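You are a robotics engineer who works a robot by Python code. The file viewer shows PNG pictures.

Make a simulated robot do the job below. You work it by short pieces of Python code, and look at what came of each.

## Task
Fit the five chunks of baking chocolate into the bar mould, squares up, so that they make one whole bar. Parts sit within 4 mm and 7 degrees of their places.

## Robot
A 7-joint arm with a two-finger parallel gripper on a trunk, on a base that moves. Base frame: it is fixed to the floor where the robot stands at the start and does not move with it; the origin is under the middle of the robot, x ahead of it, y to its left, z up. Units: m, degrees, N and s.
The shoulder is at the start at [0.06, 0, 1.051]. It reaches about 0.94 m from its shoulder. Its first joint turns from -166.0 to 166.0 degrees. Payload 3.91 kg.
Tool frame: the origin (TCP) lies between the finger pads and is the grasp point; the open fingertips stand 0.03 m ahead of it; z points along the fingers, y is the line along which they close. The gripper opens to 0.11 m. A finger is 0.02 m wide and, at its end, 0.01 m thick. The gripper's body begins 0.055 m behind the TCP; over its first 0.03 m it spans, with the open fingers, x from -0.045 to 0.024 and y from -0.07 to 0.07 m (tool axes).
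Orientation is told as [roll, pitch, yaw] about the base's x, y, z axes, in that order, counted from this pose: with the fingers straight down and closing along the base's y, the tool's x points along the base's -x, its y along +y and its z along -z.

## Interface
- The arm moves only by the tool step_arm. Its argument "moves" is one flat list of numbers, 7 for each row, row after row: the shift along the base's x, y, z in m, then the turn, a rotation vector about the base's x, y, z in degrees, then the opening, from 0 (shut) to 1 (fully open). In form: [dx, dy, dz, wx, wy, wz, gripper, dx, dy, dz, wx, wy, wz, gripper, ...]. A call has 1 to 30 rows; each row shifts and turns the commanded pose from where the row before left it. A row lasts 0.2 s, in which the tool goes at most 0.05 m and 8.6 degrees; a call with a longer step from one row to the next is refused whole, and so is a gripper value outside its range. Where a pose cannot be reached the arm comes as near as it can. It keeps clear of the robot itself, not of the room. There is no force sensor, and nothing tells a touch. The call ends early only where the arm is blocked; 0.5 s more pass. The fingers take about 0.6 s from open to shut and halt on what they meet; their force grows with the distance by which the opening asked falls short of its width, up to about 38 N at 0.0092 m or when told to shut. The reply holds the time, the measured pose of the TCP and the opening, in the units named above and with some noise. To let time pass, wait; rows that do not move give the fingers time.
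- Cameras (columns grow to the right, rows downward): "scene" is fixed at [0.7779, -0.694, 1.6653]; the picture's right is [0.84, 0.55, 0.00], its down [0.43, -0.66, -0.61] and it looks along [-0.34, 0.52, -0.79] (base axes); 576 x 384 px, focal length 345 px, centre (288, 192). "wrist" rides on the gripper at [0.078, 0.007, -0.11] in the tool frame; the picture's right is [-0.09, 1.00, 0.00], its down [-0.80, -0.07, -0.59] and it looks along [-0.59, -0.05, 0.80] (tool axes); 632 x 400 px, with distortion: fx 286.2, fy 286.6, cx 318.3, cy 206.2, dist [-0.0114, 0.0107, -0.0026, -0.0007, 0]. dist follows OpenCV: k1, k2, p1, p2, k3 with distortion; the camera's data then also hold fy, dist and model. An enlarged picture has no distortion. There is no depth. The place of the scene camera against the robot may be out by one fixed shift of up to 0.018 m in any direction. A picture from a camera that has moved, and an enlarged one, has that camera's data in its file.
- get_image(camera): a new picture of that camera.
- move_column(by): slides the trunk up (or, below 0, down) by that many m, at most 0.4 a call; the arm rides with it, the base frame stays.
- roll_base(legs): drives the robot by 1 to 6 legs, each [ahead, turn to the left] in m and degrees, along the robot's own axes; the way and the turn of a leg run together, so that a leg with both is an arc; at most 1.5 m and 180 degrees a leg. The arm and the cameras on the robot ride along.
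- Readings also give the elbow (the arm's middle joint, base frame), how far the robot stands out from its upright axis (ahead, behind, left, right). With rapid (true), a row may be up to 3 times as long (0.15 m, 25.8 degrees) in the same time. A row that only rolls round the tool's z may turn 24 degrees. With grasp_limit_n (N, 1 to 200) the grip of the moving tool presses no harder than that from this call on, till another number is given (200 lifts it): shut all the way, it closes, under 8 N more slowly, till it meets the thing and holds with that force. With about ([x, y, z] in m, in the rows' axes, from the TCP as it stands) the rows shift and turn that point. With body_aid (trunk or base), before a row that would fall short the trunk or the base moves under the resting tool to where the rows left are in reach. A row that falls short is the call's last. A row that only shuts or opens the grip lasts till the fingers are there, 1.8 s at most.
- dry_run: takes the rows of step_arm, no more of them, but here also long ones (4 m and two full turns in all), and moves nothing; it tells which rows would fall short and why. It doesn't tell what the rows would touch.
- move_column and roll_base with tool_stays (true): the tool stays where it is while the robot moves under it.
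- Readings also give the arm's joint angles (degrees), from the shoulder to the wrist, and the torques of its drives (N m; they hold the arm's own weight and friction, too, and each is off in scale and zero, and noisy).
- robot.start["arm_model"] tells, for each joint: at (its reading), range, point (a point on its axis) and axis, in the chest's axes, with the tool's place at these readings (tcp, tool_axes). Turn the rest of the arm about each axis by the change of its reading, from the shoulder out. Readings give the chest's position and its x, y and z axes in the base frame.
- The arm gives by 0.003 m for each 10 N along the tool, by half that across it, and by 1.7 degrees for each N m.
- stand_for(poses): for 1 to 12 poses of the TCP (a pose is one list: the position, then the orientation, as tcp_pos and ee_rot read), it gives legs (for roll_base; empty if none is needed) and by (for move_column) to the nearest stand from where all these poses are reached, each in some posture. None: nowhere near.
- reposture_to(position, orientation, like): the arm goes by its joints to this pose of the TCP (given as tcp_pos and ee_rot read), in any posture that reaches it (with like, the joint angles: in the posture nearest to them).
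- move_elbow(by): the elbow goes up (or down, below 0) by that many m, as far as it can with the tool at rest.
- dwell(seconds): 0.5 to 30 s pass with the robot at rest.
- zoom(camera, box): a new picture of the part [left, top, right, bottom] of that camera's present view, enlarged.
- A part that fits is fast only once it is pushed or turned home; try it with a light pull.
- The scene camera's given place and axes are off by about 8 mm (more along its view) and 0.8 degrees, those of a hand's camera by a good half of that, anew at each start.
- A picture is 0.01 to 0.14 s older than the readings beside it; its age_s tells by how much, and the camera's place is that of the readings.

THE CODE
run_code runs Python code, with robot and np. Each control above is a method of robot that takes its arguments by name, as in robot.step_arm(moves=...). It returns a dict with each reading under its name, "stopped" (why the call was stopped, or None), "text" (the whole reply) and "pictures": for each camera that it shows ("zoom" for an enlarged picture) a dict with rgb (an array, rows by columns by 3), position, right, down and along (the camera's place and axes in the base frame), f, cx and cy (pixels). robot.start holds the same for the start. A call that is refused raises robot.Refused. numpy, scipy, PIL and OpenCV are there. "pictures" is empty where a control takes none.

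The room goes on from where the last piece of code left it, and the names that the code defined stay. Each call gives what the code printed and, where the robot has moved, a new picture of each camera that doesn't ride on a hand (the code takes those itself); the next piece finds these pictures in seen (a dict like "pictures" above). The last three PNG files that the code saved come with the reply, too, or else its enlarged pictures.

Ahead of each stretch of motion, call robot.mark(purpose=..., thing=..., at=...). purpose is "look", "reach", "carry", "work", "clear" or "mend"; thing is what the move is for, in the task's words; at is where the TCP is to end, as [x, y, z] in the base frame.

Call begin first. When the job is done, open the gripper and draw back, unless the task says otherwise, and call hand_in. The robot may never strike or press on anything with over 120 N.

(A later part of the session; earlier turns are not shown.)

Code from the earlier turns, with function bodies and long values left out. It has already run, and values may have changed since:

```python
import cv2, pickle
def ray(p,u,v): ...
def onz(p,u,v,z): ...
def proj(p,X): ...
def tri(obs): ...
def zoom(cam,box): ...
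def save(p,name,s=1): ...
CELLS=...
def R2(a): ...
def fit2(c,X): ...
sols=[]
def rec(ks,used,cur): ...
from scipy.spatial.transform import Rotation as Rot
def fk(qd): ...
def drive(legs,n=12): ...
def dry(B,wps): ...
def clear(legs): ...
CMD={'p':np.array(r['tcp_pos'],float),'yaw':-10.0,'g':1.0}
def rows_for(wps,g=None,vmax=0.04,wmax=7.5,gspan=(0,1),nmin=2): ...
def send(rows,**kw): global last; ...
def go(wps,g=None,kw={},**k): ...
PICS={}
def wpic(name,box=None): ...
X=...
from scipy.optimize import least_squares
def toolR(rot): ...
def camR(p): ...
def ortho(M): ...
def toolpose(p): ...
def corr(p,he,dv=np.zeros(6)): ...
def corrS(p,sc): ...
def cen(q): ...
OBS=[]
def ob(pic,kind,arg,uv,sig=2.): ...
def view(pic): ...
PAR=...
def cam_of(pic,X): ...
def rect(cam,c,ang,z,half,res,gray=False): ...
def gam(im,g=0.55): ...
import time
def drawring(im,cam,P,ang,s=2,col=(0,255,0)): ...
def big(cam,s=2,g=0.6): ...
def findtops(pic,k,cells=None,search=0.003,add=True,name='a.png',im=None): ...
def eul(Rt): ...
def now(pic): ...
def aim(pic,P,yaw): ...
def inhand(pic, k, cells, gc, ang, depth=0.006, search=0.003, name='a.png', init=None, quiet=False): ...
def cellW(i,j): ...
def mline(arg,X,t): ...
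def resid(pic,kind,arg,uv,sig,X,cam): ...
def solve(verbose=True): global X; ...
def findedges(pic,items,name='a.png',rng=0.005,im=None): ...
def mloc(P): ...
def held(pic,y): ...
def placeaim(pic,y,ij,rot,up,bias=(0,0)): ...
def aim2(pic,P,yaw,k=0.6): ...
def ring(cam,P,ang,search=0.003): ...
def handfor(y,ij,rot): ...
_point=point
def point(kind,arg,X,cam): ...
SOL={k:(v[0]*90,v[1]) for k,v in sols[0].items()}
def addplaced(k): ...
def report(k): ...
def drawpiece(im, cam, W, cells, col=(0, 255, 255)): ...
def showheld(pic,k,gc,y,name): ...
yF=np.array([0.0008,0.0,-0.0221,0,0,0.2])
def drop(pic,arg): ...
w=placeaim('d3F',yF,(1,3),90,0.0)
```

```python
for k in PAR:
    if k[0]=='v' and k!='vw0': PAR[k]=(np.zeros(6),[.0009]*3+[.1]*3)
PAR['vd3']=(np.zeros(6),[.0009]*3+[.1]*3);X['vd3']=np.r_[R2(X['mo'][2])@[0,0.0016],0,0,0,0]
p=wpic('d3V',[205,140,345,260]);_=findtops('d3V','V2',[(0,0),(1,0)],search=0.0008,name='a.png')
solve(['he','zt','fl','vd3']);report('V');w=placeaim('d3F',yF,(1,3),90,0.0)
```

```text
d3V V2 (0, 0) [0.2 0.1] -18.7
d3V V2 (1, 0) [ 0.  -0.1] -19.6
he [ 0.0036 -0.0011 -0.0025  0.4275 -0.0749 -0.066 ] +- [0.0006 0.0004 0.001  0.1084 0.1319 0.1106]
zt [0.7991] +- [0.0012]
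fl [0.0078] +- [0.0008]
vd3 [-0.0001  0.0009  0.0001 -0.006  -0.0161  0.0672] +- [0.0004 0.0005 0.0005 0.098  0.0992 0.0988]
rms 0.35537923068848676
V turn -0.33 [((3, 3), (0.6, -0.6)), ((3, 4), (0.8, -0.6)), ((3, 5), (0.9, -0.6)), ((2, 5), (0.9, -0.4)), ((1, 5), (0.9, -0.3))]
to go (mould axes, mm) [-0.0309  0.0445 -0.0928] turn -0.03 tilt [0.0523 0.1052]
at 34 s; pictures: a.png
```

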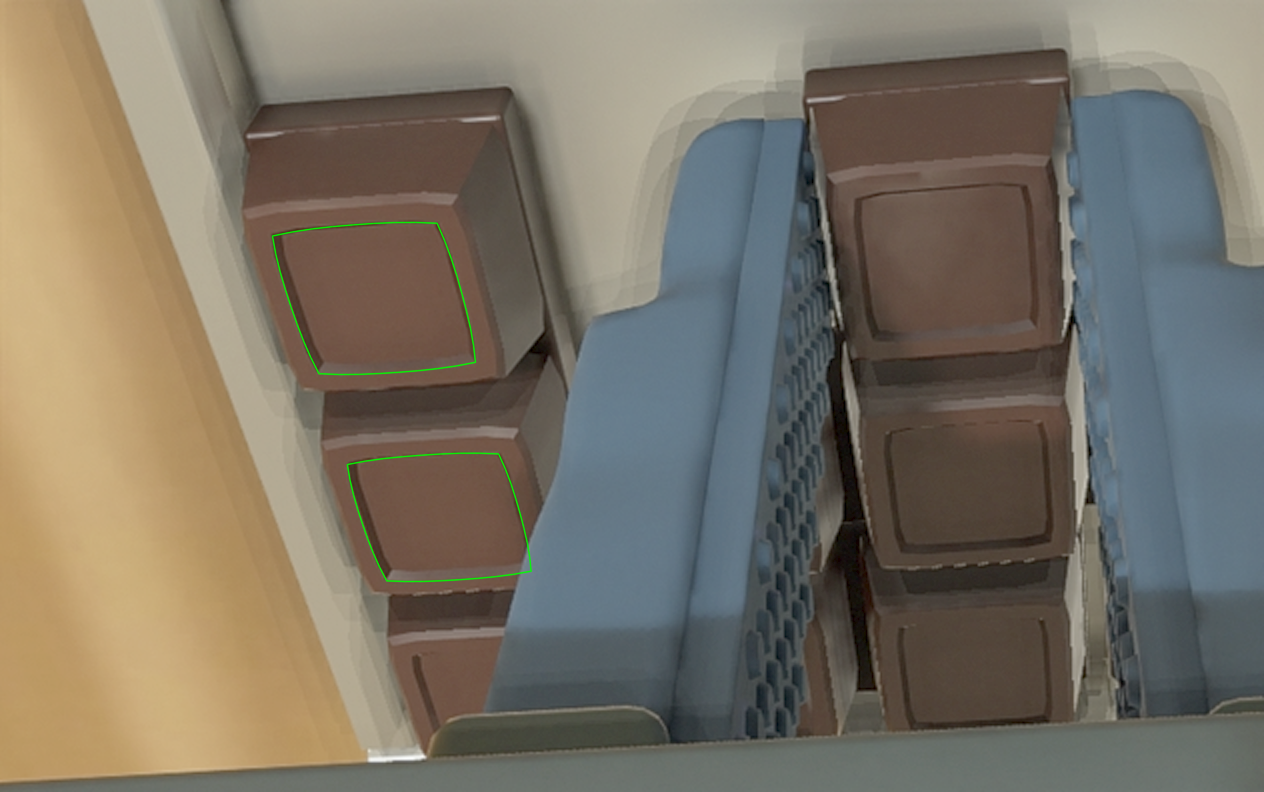

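```python
G=point('top',('U',(1,0)),X,None);yw=X['U'][2]-90;print(G,yw)
c0=CMD['p'].copy()
wps=[(c0[0],c0[1],0.875,CMD['yaw']),(0.53,0.02,0.915,62),(0.56,-0.25,0.92,0),(G[0]+0.003,G[1]+0.03,0.895,yw+4),(G[0],G[1],0.868,yw)]
rows,_,_=rows_for(wps,0.8,vmax=0.04,wmax=8.2);print(len(rows))
dr=robot.dry_run(moves=[float(v) for r_ in rows for v in r_])['text'];print(dr)
if dr.startswith('every'):
    robot.mark(purpose='clear',thing='F-shaped chunk of chocolate',at=[float(c0[0]),float(c0[1]),0.875])
    send([[0,0,0,0,0,0,0.30]])
    robot.mark(purpose='reach',thing='U-shaped chunk of chocolate',at=[float(G[0]),float(G[1]),0.839])
    go(wps,g=0.8,vmax=0.04,wmax=8.2,gspan=(0.2,0.8));time.sleep(1.0)
    p=wpic('e1');save(big(p),'a.png');print(now('e1'))
    save(zoom('scene',[310,120,382,180]),'b.png',2)
```

```text
[ 0.5428 -0.4865  0.8145] -56.64796150033365
23
every row is in reach
stopped None t 34.7 tcp [0.4485, 0.1688, 0.8437] [0.2, 0.1, 97.2] open 0.0329 | cmd [0.4472 0.1679 0.8437] 97.39
  q [-30.6, 27.3, 14.3, 136.6, -21.2, 18.2, -43.7] tq [-0.61, -14.17, 0.84, -3.4, -0.03, -0.03, 0.08] elbow [0.3553, 0.0605, 1.3706] chest [0.1039, -0.0091, 1.0512]
stopped None t 39.7 tcp [0.5416, -0.4867, 0.8699] [0.1, -0.1, -56.5] open 0.0877 | cmd [ 0.5428 -0.4865  0.868 ] -56.65
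  q [27.9, 50.7, -21.0, 81.6, 20.8, 51.5, -8.3] tq [-0.36, -23.75, -2.33, -6.36, 0.03, -0.09, 0.0] elbow [0.4037, -0.2227, 1.2626] chest [0.1039, -0.0094, 1.0514]
(array([ 0.5419, -0.4842,  0.8704]), array([  0.1023,  -0.051 , -56.6653]))
at 40 s; pictures: scene, a.png, b.png
```

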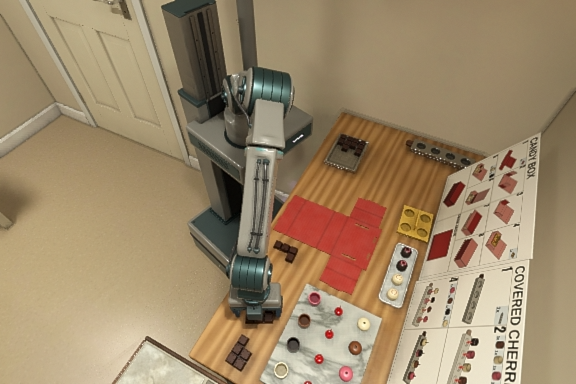

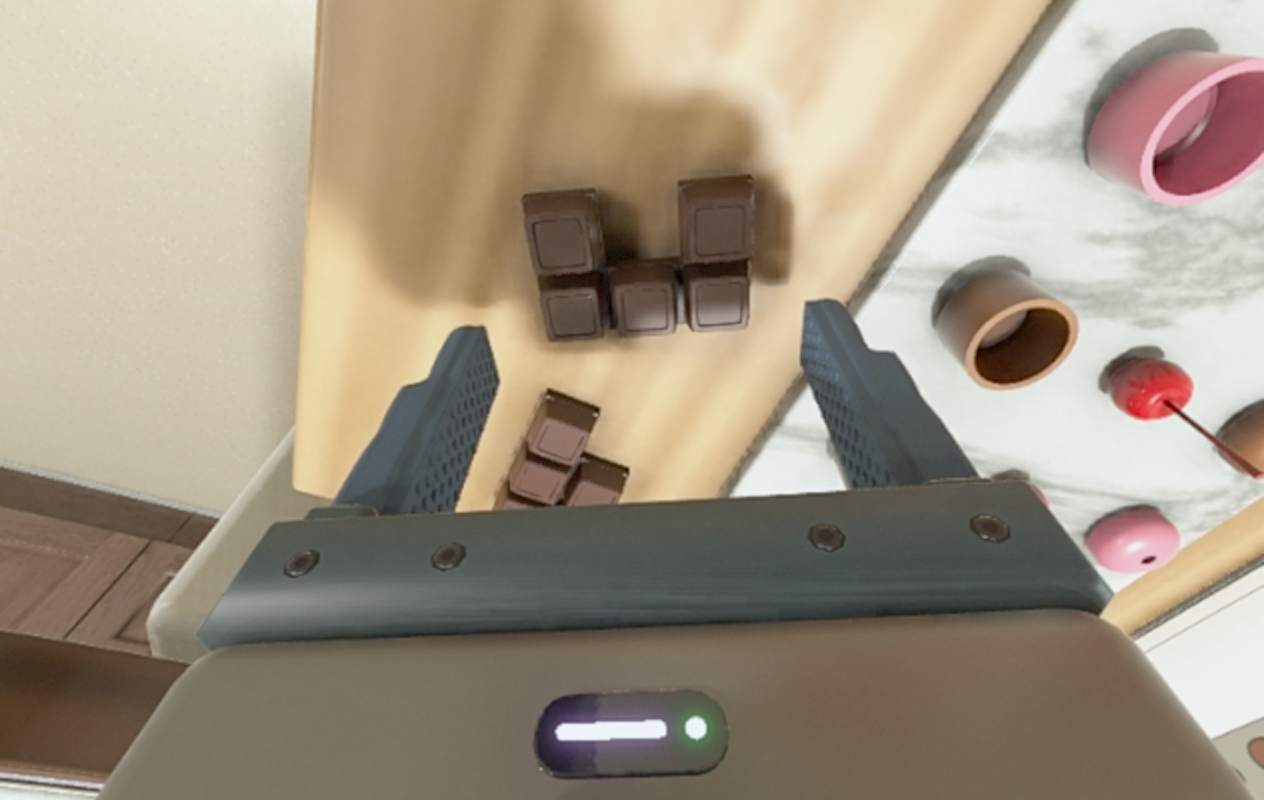

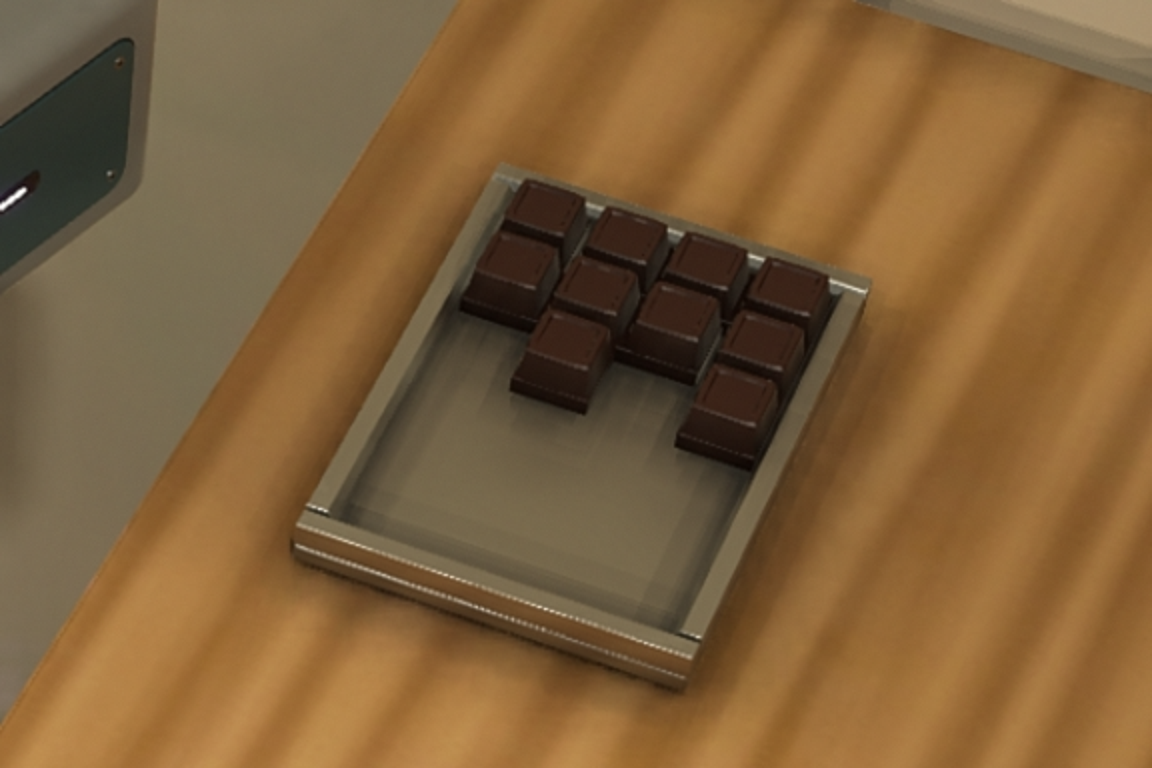

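```python
PAR['ve1']=(np.zeros(6),[.0009]*3+[.1]*3)
wpic('e1U',[245,80,395,180]);wpic('e1P',[230,185,335,255])
findtops('e1U','U',search=0.004,name='a.png');findtops('e1P','P',[(0,2),(0,1)],search=0.005,name='b.png')
solve(['he','zt','U','P','ve1'])
```

```text
e1U U (0, 1) [ 2.1 -0.3] -20.1
e1U U (0, 0) [ 2.  -0.3] -19.3
e1U U (1, 0) [ 0.5 -0.4] -17.9
e1U U (2, 0) [ 0.3 -0.5] -19.2
e1U U (2, 1) [ 0.4 -0.5] -20.1
e1P P (0, 2) [1.  0.6] -18.4
e1P P (0, 1) [1.1 0.7] -18.0
he [ 0.0036 -0.0011 -0.0024  0.4591 -0.0867 -0.074 ] +- [0.0005 0.0003 0.001  0.1042 0.1263 0.0988]
zt [0.7987] +- [0.0011]
U [ 0.5234 -0.4998 33.1605] +- [0.0007 0.0007 0.1821]
P [ 0.5434 -0.5972  2.3554] +- [0.0009 0.001  0.371 ]
ve1 [-0.0001 -0.      0.0001 -0.0007  0.0022 -0.0002] +- [0.0007 0.0007 0.0006 0.097  0.099  0.0904]
rms 0.7563936928560333
  big ('e1U', 'top', ('U', (0, 1))) [-8.6463  0.7787]
  big ('e1U', 'top', ('U', (0, 0))) [-7.9567  0.2537]
at 40 s; pictures: a.png, b.png
```

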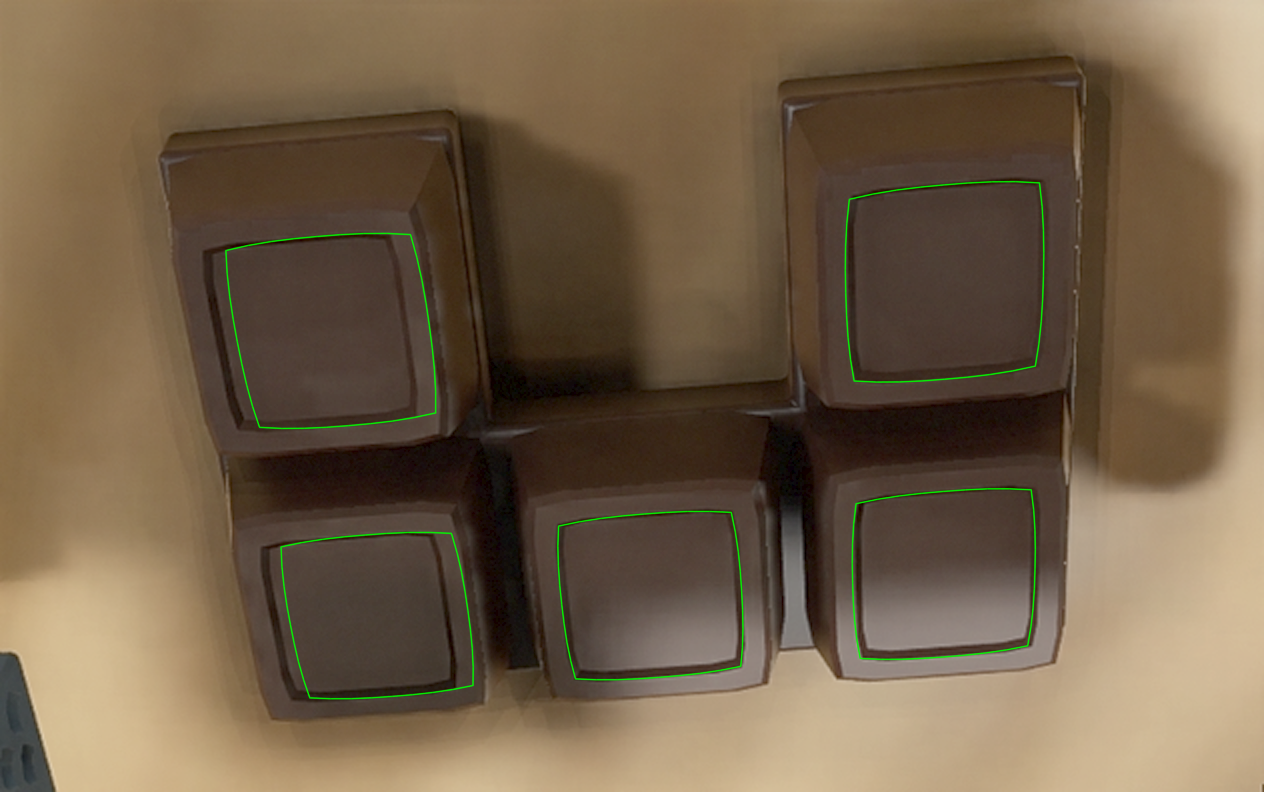

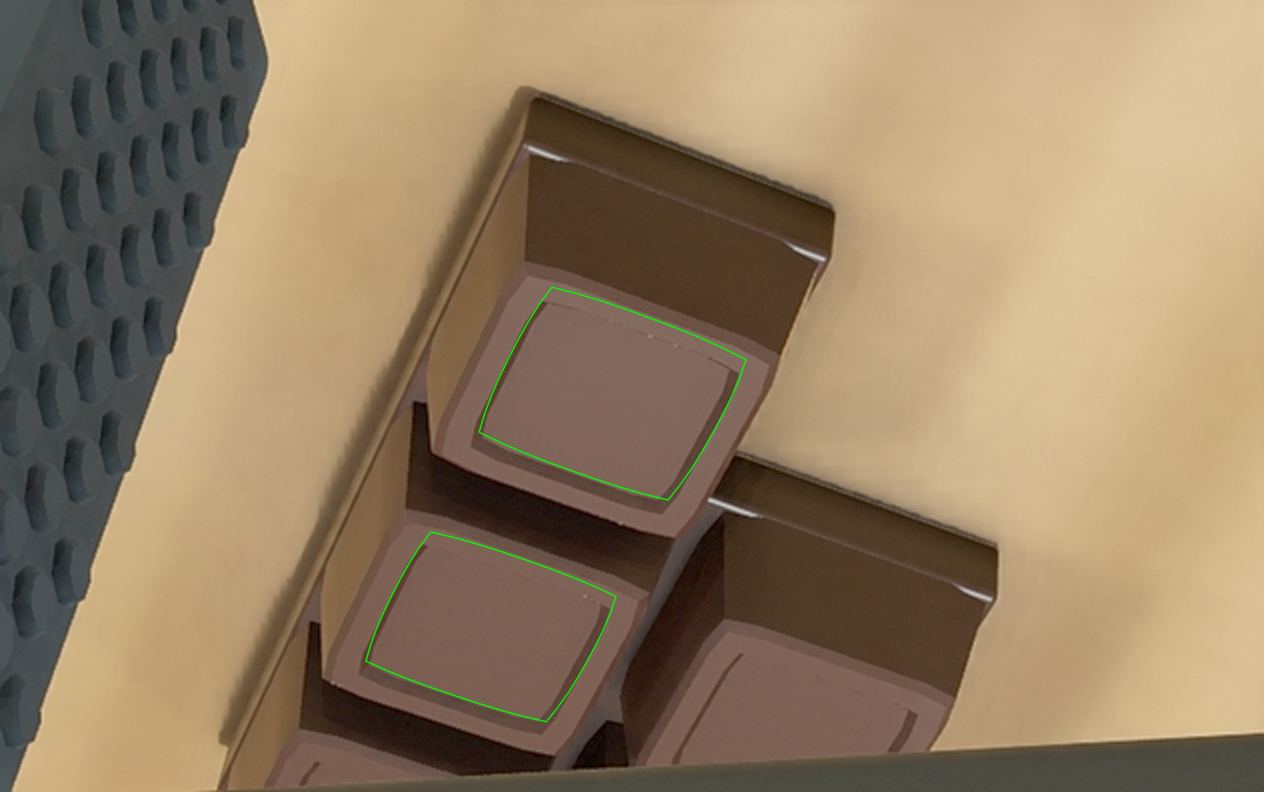

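```python
drop('e1P',('P',(0,2)));drop('e1P',('P',(0,1)))
findtops('e1U','U',search=0.0006,name='a.png');solve(['he','zt','U','P','ve1'])
G=point('top',('U',(1,0)),X,None)+[0,0,0.03-0.006]
w=aim2('e1U',G,X['U'][2]-90,k=0.4);print(G,w)
robot.mark(purpose='reach',thing='U-shaped chunk of chocolate',at=[float(v) for v in G])
go([(w[0],w[1],w[2]+0.015,w[3]),w],vmax=0.012);time.sleep(0.8)
p=wpic('e2U',[220,95,420,225]);print(now('e2U'))
def levelfit(pic,k,gc,ang,cells=None,depth=0.006,search=0.003,init=None,name='b.png',tilt=0.3):
    # joint search over all squares (one rigid chunk), then a small refinement of each
    cam=cam_of(pic,X);Rh=cam['Rt']@np.diag([-1.,1,-1]);s=X['s'][0];gc=np.array(gc);cells=cells or CELLS[k]
    y0=np.array([0,0,-0.03+depth,0,0,ang]) if init is None else np.array(init,float)
    W=lambda y,c:cam['T']+Rh@(y[:3]+Rot.from_euler('xyz',y[3:],degrees=True).apply([*((np.array(c)-gc)*s),0]))
    yaw=eul(cam['Rt'])[2];ds=np.array([ring(cam,W(y0,c),yaw+y0[5],search)[2] for c in cells]);print('first',ds.ravel()*1000)
    y=y0.copy();y[:2]+=R2(y0[5])@np.median(ds,0);pr=np.array([.003,.003,.0008,tilt,tilt,2])
    for sr in (0.0007,0.0004):
        uv=[proj(cam,ring(cam,W(y,c),yaw+y[5],sr)[0])[0] for c in cells]
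        r_=least_squares(lambda u:np.r_[np.concatenate([(proj(cam,W(y0+u*pr,c))[0]-q)/0.8 for c,q in zip(cells,uv)]),u],np.zeros(6),loss='soft_l1');y=y0+r_.x*pr
    print('in hand',y[:3]*1000,y[3:],'res',np.abs(r_.fun[:-6]).max().round(2));showheld(pic,k,gc,y,name);return y
yU=levelfit('e2U','U',(1,0),90)
```

```text
e1U U (0, 1) [-0.3 -0.2] -20.7
e1U U (0, 0) [-0.1 -0.1] -19.6
e1U U (1, 0) [-0.1 -0.1] -18.4
e1U U (2, 0) [-0.2  0. ] -19.3
e1U U (2, 1) [-0.2  0. ] -20.2
he [ 0.0037 -0.0011 -0.0025  0.442  -0.0802 -0.0834] +- [0.0006 0.0004 0.001  0.1062 0.1283 0.1033]
zt [0.799] +- [0.0011]
U [ 0.5232 -0.4998 33.3756] +- [0.0007 0.0007 0.177 ]
P [ 0.543  -0.5975  2.4269] +- [0.0009 0.001  0.5977]
ve1 [-0.0003  0.0001  0.0003 -0.0043  0.0034  0.0007] +- [0.0007 0.0007 0.0006 0.0991 0.0988 0.0951]
rms 0.35243321245428355
[ 0.5431 -0.4866  0.8384] (np.float64(0.5436256348638786), np.float64(-0.4875936657826886), np.float64(0.8373763410881174), np.float64(-56.617715435544994))
stopped None t 41.1 tcp [0.5433, -0.4889, 0.8388] [0.1, -0.2, -56.4] open 0.0877 | cmd [ 0.5436 -0.4876  0.8374] -56.62
  q [28.6, 53.6, -20.0, 81.4, 21.5, 48.7, -8.9] tq [-0.14, -24.32, -2.68, -6.53, 0.07, -0.05, 0.05] elbow [0.4067, -0.234, 1.2465] chest [0.104, -0.0094, 1.0514]
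(array([ 0.5426, -0.4878,  0.8392]), array([  0.0486,  -0.1246, -56.5197]))
first [ 0.7 -0.3  0.7 -0.1  0.5 -0.1  0.3 -0.3  0.6 -0.5]
in hand [  0.7141   0.5501 -24.8827] [ 0.1046  0.0136 89.8166] res 1.32
at 41 s; pictures: scene, a.png, b.png
```

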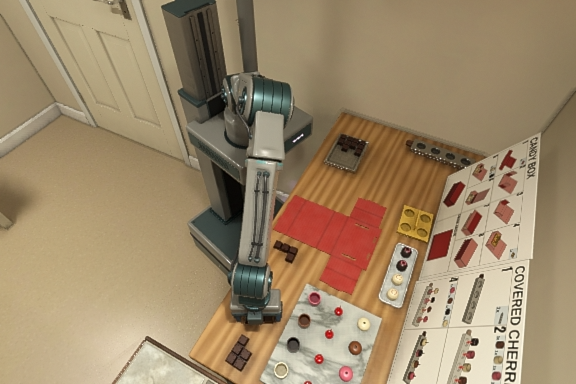

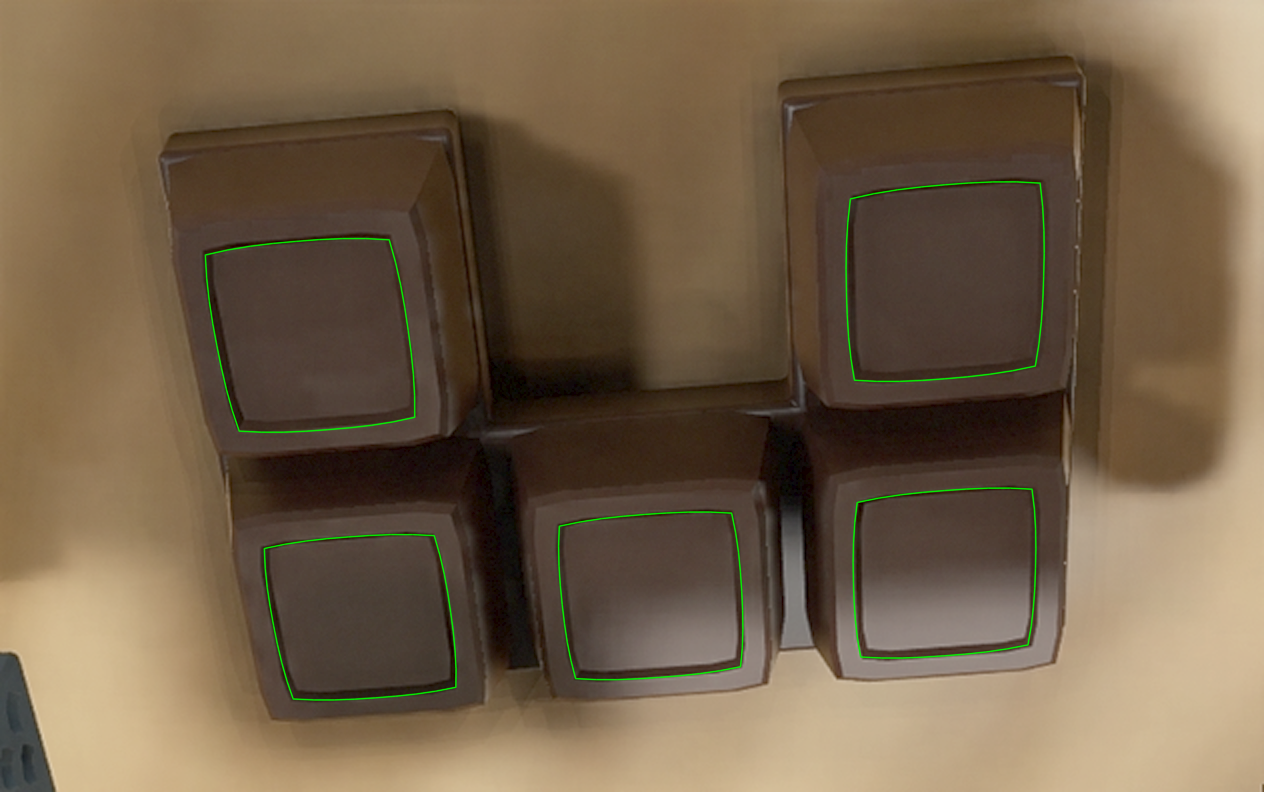

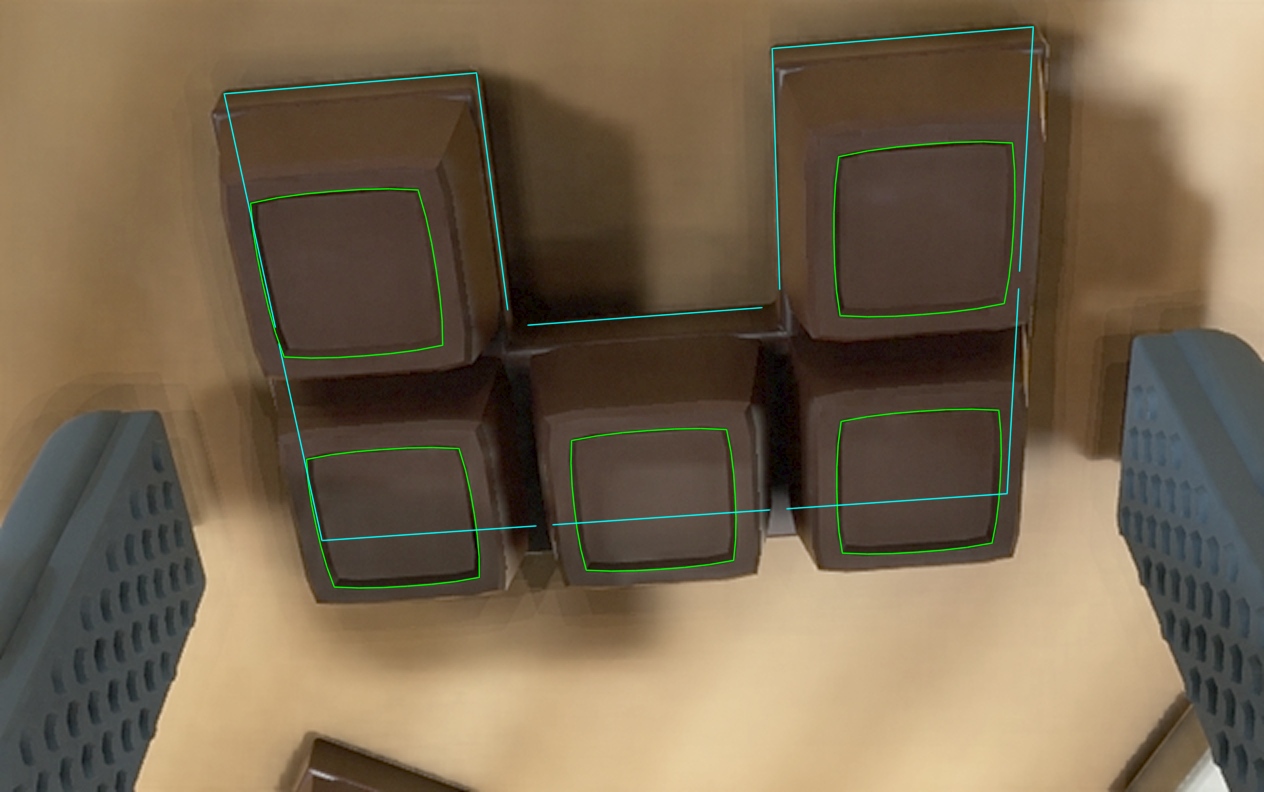

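```python
d=R2(CMD['yaw'])@[0.0005,0.0005]
send([[d[0],d[1],-0.0009,0,0,0,0.72],[0,0,0,0,0,0,0.0],[0,0,0,0,0,0,0.0]],grasp_limit_n=18);time.sleep(0.6)
p=wpic('e3U',[220,95,420,225]);print(now('e3U'));yU=levelfit('e3U','U',(1,0),90,name='a.png')
```

```text
stopped None t 42.7 tcp [0.545, -0.488, 0.8399] [-0.2, -0.2, -56.5] open 0.0684 | cmd [ 0.5443 -0.4877  0.8365] -56.62
  q [28.3, 53.7, -20.1, 81.1, 21.4, 48.8, -8.5] tq [-0.17, -22.72, -2.18, -5.92, 0.08, -0.02, 0.02] elbow [0.4113, -0.2294, 1.2491] chest [0.1038, -0.0092, 1.0514]
(array([ 0.5439, -0.4866,  0.8395]), array([ -0.2488,  -0.1786, -56.5588]))
first [-0.2  0.1  0.   0.3 -0.3  0.  -0.4 -0.6 -0.2 -0.5]
in hand [  0.2937  -0.3761 -24.3345] [ 0.0744 -0.1649 89.3882] res 2.11
at 43 s; pictures: scene, a.png
```

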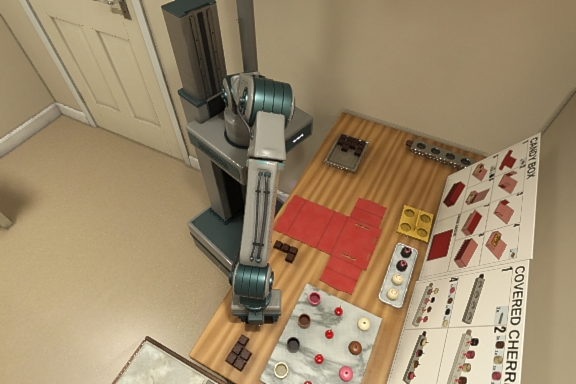

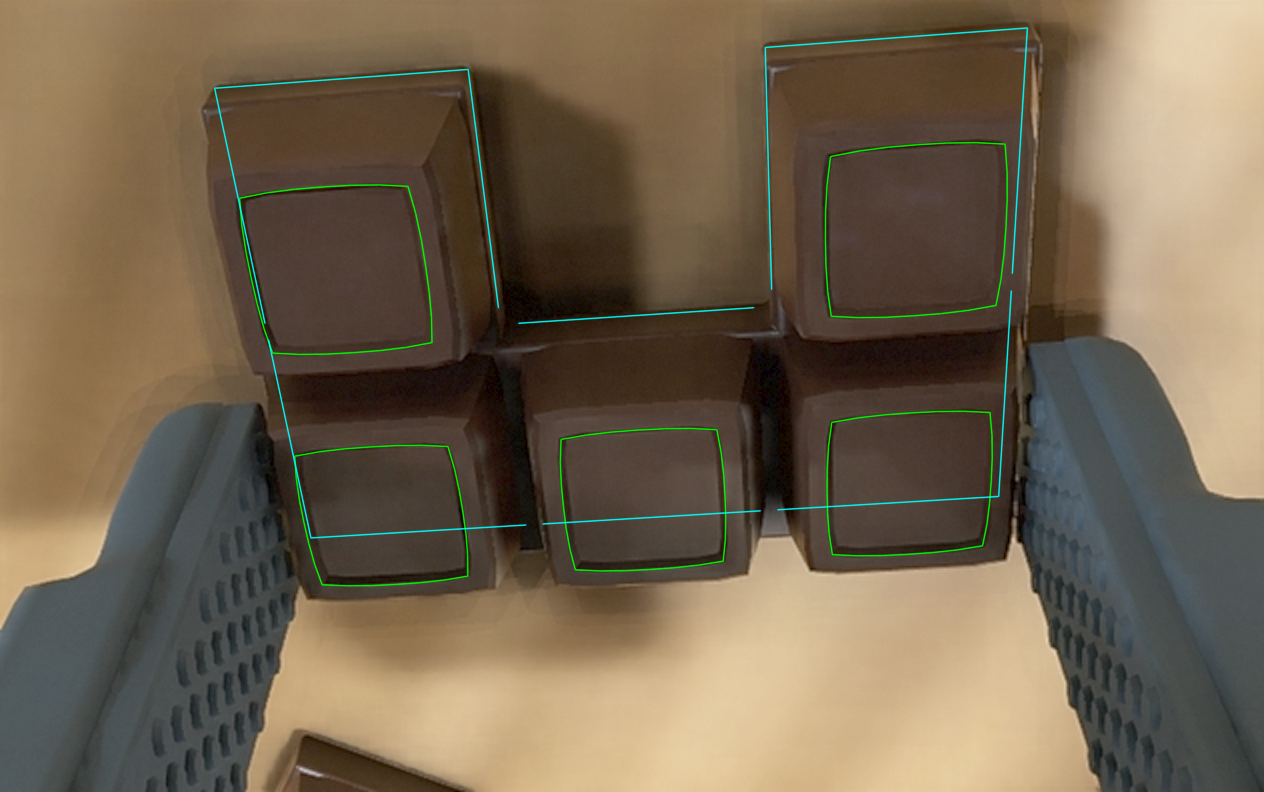

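```python
yU0=yU.copy();yU0[3:5]=0;yU0[5]=89.6
tg,yw=handfor(yU0,(1,2),0);print(tg,yw)
robot.mark(purpose='carry',thing='U-shaped chunk of chocolate',at=[float(tg[0]),float(tg[1]),0.847])
c0=CMD['p'].copy()
go([(c0[0],c0[1],0.865,CMD['yaw']),(0.55,-0.38,0.90,-60),(0.54,-0.08,0.91,-73),(tg[0]+0.006,tg[1]-0.015,0.89,yw+1),(tg[0],tg[1],0.868,yw)],vmax=0.035)
time.sleep(1.0)
p=wpic('f1');save(big(p),'b.png');print(now('f1'))
p=wpic('f1U',[220,95,420,225]);yU=levelfit('f1U','U',(1,0),90,init=yU0,search=0.001,name='a.png',tilt=1.0)
```

```text
[0.4508 0.1452] -81.95881465074152
stopped None t 47.8 tcp [0.4498, 0.1451, 0.8689] [-0.3, 0.0, -81.9] open 0.0001 | cmd [0.4508 0.1452 0.868 ] -81.96
  q [-59.7, 23.6, -22.4, 138.0, 24.3, 22.1, 88.2] tq [0.31, -12.27, -0.86, -3.72, 0.11, -0.1, 0.07] elbow [0.2907, 0.112, 1.3857] chest [0.1035, -0.0079, 1.0527]
(array([0.4511, 0.1449, 0.8696]), array([ -0.3597,  -0.0691, -81.9678]))
first [ 1.   0.8 -0.3 -0.6  0.4  0.5  0.  -0.9 -1.   1. ]
in hand [  0.3181  -0.2152 -24.9103] [-3.6539  0.8169 88.9091] res 1.48
at 48 s; pictures: scene, b.png, a.png
```

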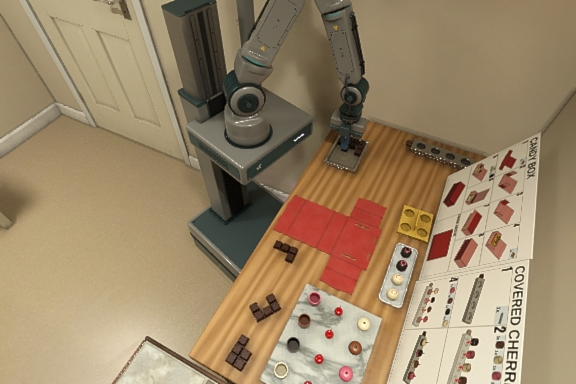

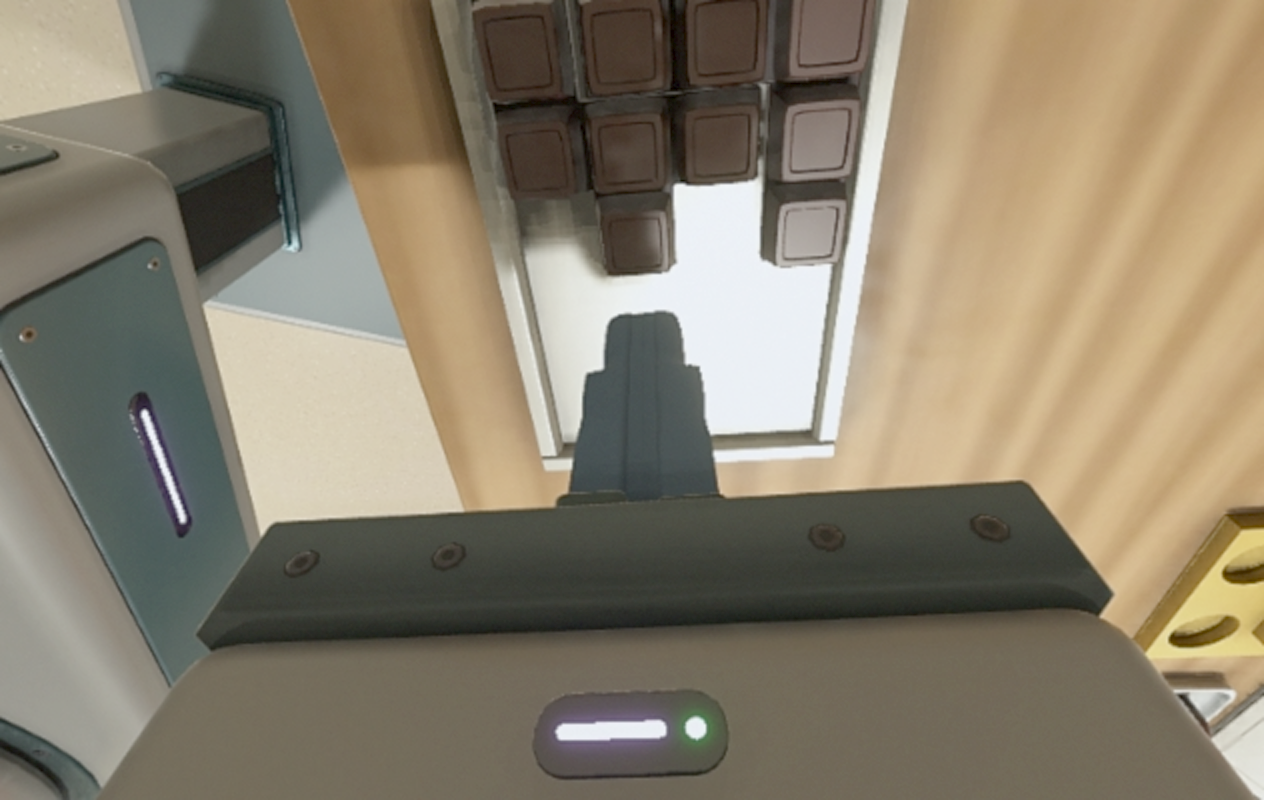

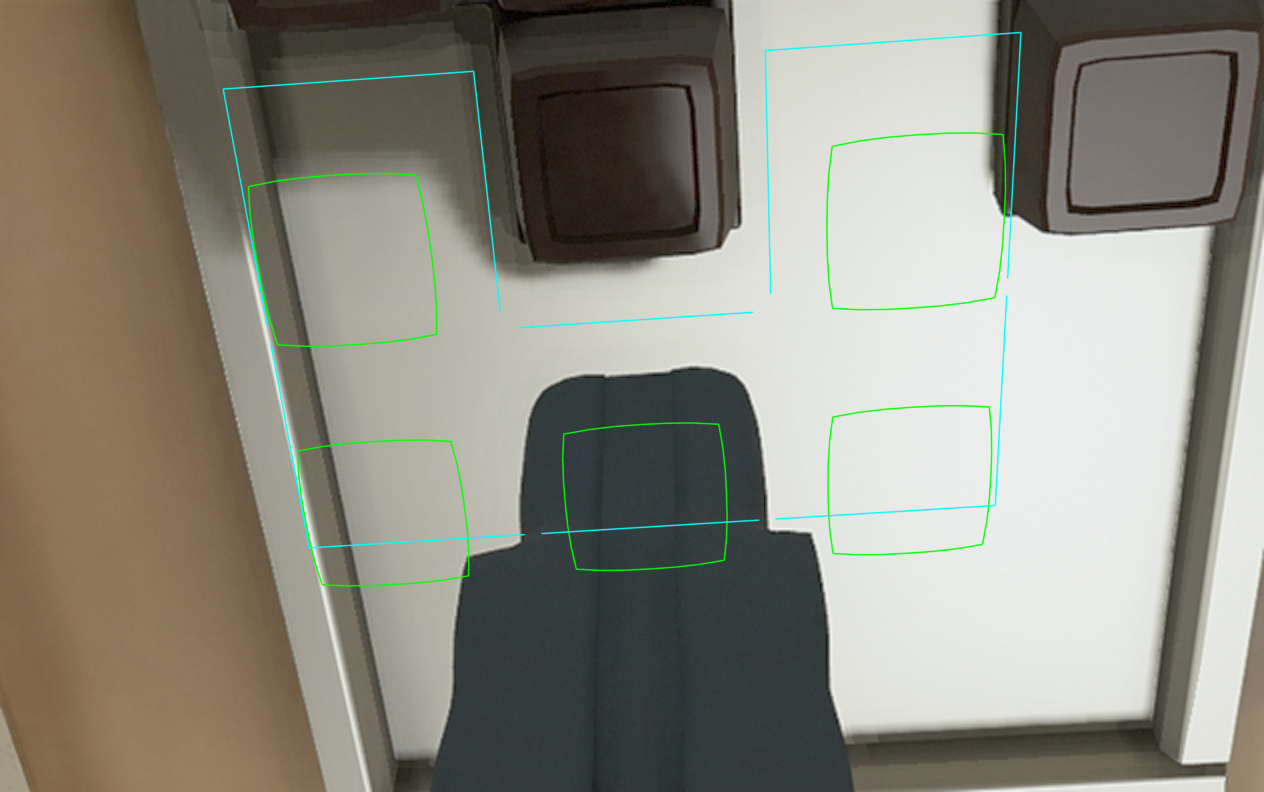

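```python
sU=zoom('scene',[225,280,309,336]);PICS['sU']=sU;save(big(sU),'a.png')
p=wpic('f1M',[205,0,465,245]);save(big(p),'b.png')
p=wpic('f1T',[225,0,450,140]);save(big(p),'c.png')
```

```text
at 48 s; pictures: a.png, b.png, c.png
```

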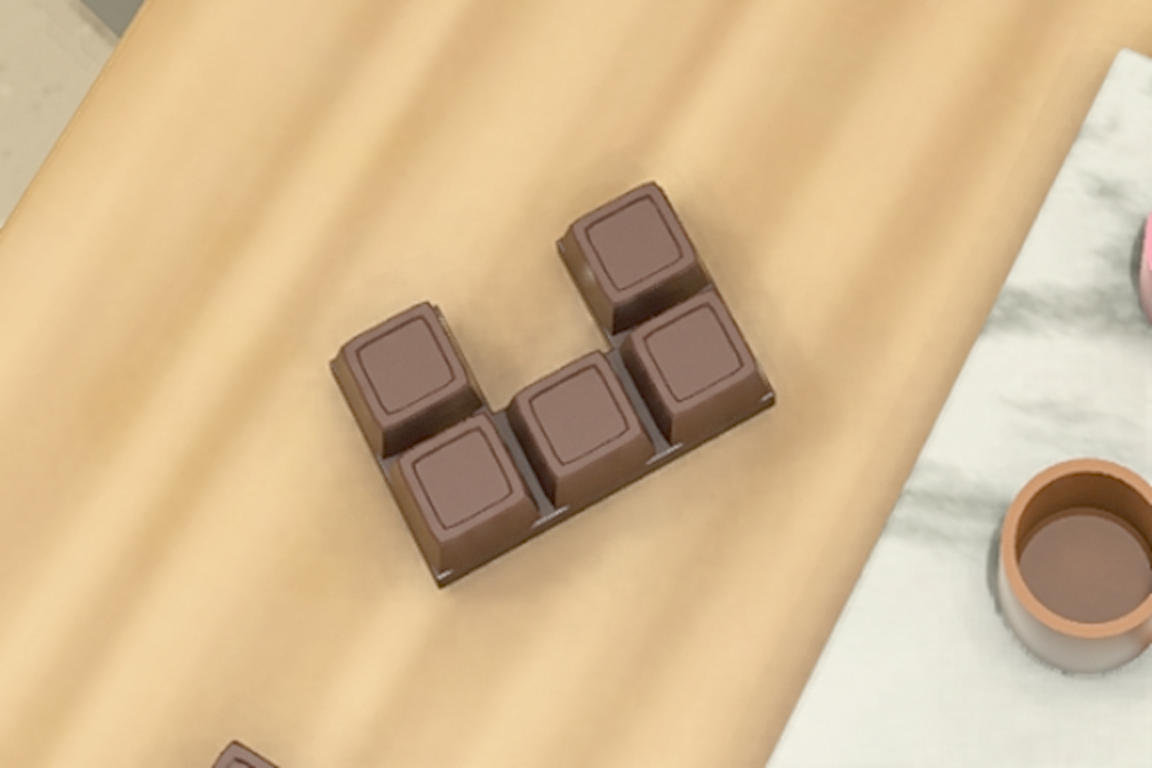

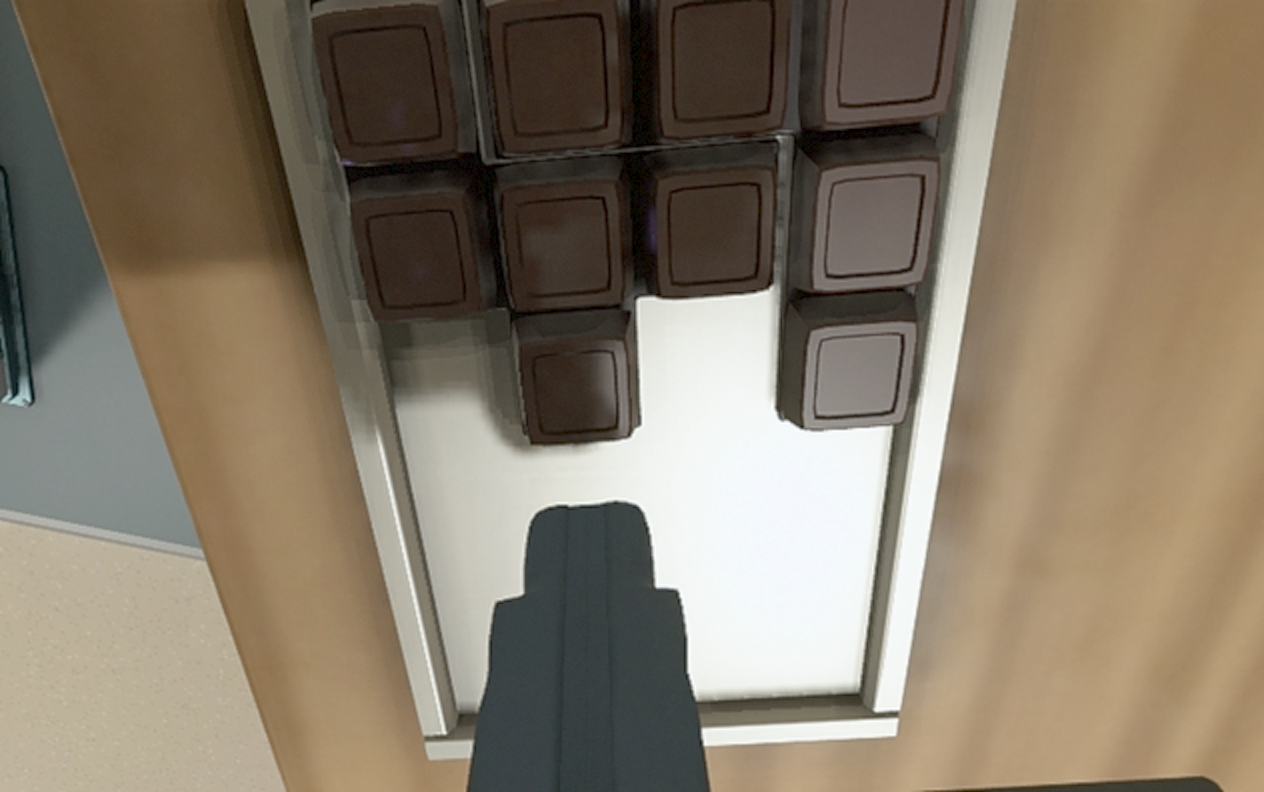

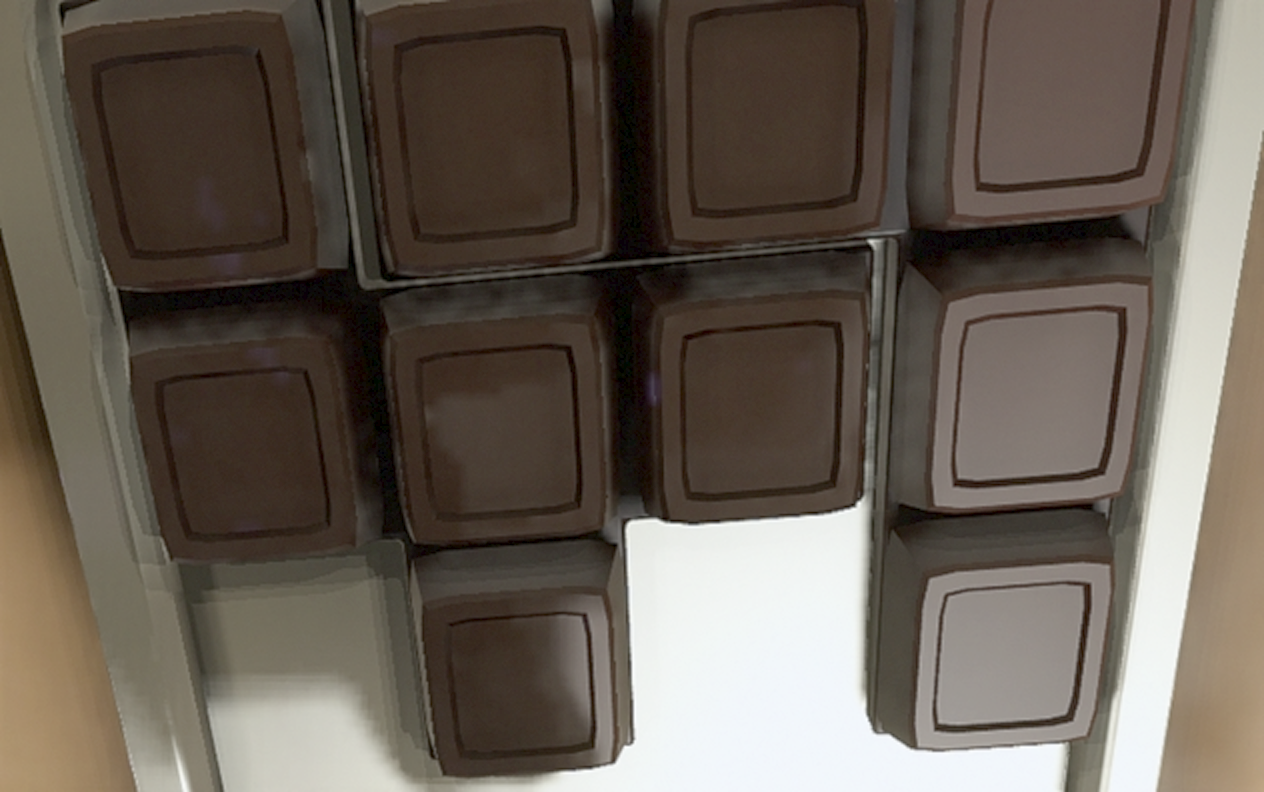

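```python
cs=cam_of('sU',X)
pts=[(405,367),(462,474),(577,412),(689,351),(634,241)]
o,a,s_,e=fit2(CELLS['U'],np.array([onz(cs,u/2,v/2,X['zt'][0]+X['H'][0])[:2] for u,v in pts]));print(o,a,s_,e)
CELLS['Ubb']=CELLS['U'];PAR['Ubb']=([*o,a],[.05,.05,10]);X['Ubb']=np.array([*o,a])
for c,uv in zip(CELLS['U'],pts): ob('sU','top',('Ubb',c),uv,2)
addplaced('F');PAR['vf1']=(np.zeros(6),[.0009]*3+[.1]*3)
im=findedges('f1M',[(0,1,[-.85,-.6,-.3,0,.3,.6]),(0,-1,[-.85,-.6,-.3,0]),(1,-1,[.9,.7,.5,-.9])],name='b.png',rng=0.004)
solve(['he','vf1'])
im=findtops('f1T','V2',[(0,0),(1,0),(2,2),(2,1)],search=0.001,name='a.png');im=findtops('f1T','F2',search=0.0012,name='a.png',im=im)
solve(['he','zt','s','H','fl','mo','md','Ubb','vf1']);report('V');report('F')
```

```text
[ 0.5383 -0.4817] 62.370350908025564 0.023618430389559544 0.0004845596093642768
0 1 [np.float64(0.2), np.float64(0.2), np.float64(0.2), np.float64(0.2), np.float64(0.1), np.float64(-0.0)]
0 -1 [np.float64(0.4), np.float64(0.5), np.float64(0.6), np.float64(0.7)]
1 -1 [np.float64(1.2), np.float64(1.1), np.float64(1.4), np.float64(1.2)]
he [ 0.0037 -0.0011 -0.0027  0.4417 -0.0586 -0.0882] +- [0.0005 0.0004 0.0009 0.1044 0.1259 0.1026]
vf1 [ 0.0001  0.0003 -0.0008  0.0077  0.0019 -0.0097] +- [0.0004 0.0007 0.0005 0.0983 0.0981 0.0928]
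rms 0.36830517665046053
f1T V2 (0, 0) [-1.  0.] -18.1
f1T V2 (1, 0) [-1.   0.1] -18.3
f1T V2 (2, 2) [0.1 0.4] -21.4
f1T V2 (2, 1) [-1.   0.3] -22.4
f1T F2 (0, 1) [-1.1  0.5] -20.5
f1T F2 (1, 1) [-1.   0.3] -20.8
f1T F2 (0, 0) [-1.1  0.4] -19.5
f1T F2 (-1, 0) [-1.1  0.5] -19.9
f1T F2 (0, -1) [-1.   0.4] -18.4
he [ 0.0038 -0.0009 -0.0027  0.4786 -0.0865 -0.0788] +- [0.0005 0.0003 0.0009 0.1001 0.1161 0.1018]
zt [0.7993] +- [0.0011]
s [0.0239] +- [0.0001]
H [0.0154] +- [0.0003]
mo [0.4606 0.1582 7.6459] +- [0.0003 0.0004 0.112 ]
md [0.0561 0.08   0.0153] +- [0.0002 0.0002 0.0005]
fl [0.0085] +- [0.0005]
Ubb [ 0.5382 -0.4819 62.3343] +- [0.0008 0.0007 0.465 ]
vf1 [ 0.0002  0.0004 -0.0007  0.0088  0.0288 -0.0128] +- [0.0004 0.0006 0.0004 0.0977 0.0982 0.0889]
rms 0.4716067925799186
  big ('f1T', 'top', ('V2', (2, 2))) [0.9245 5.1918]
V turn -0.49 [((3, 3), (0.3, -1.1)), ((3, 4), (0.5, -1.1)), ((3, 5), (0.7, -1.1)), ((2, 5), (0.8, -0.9)), ((1, 5), (0.8, -0.7))]
F turn -0.06 [((0, 4), (-0.2, -0.6)), ((0, 5), (-0.2, -0.6)), ((1, 4), (-0.2, -0.7)), ((1, 3), (-0.2, -0.7)), ((2, 4), (-0.2, -0.7))]
at 48 s; pictures: b.png, a.png
```

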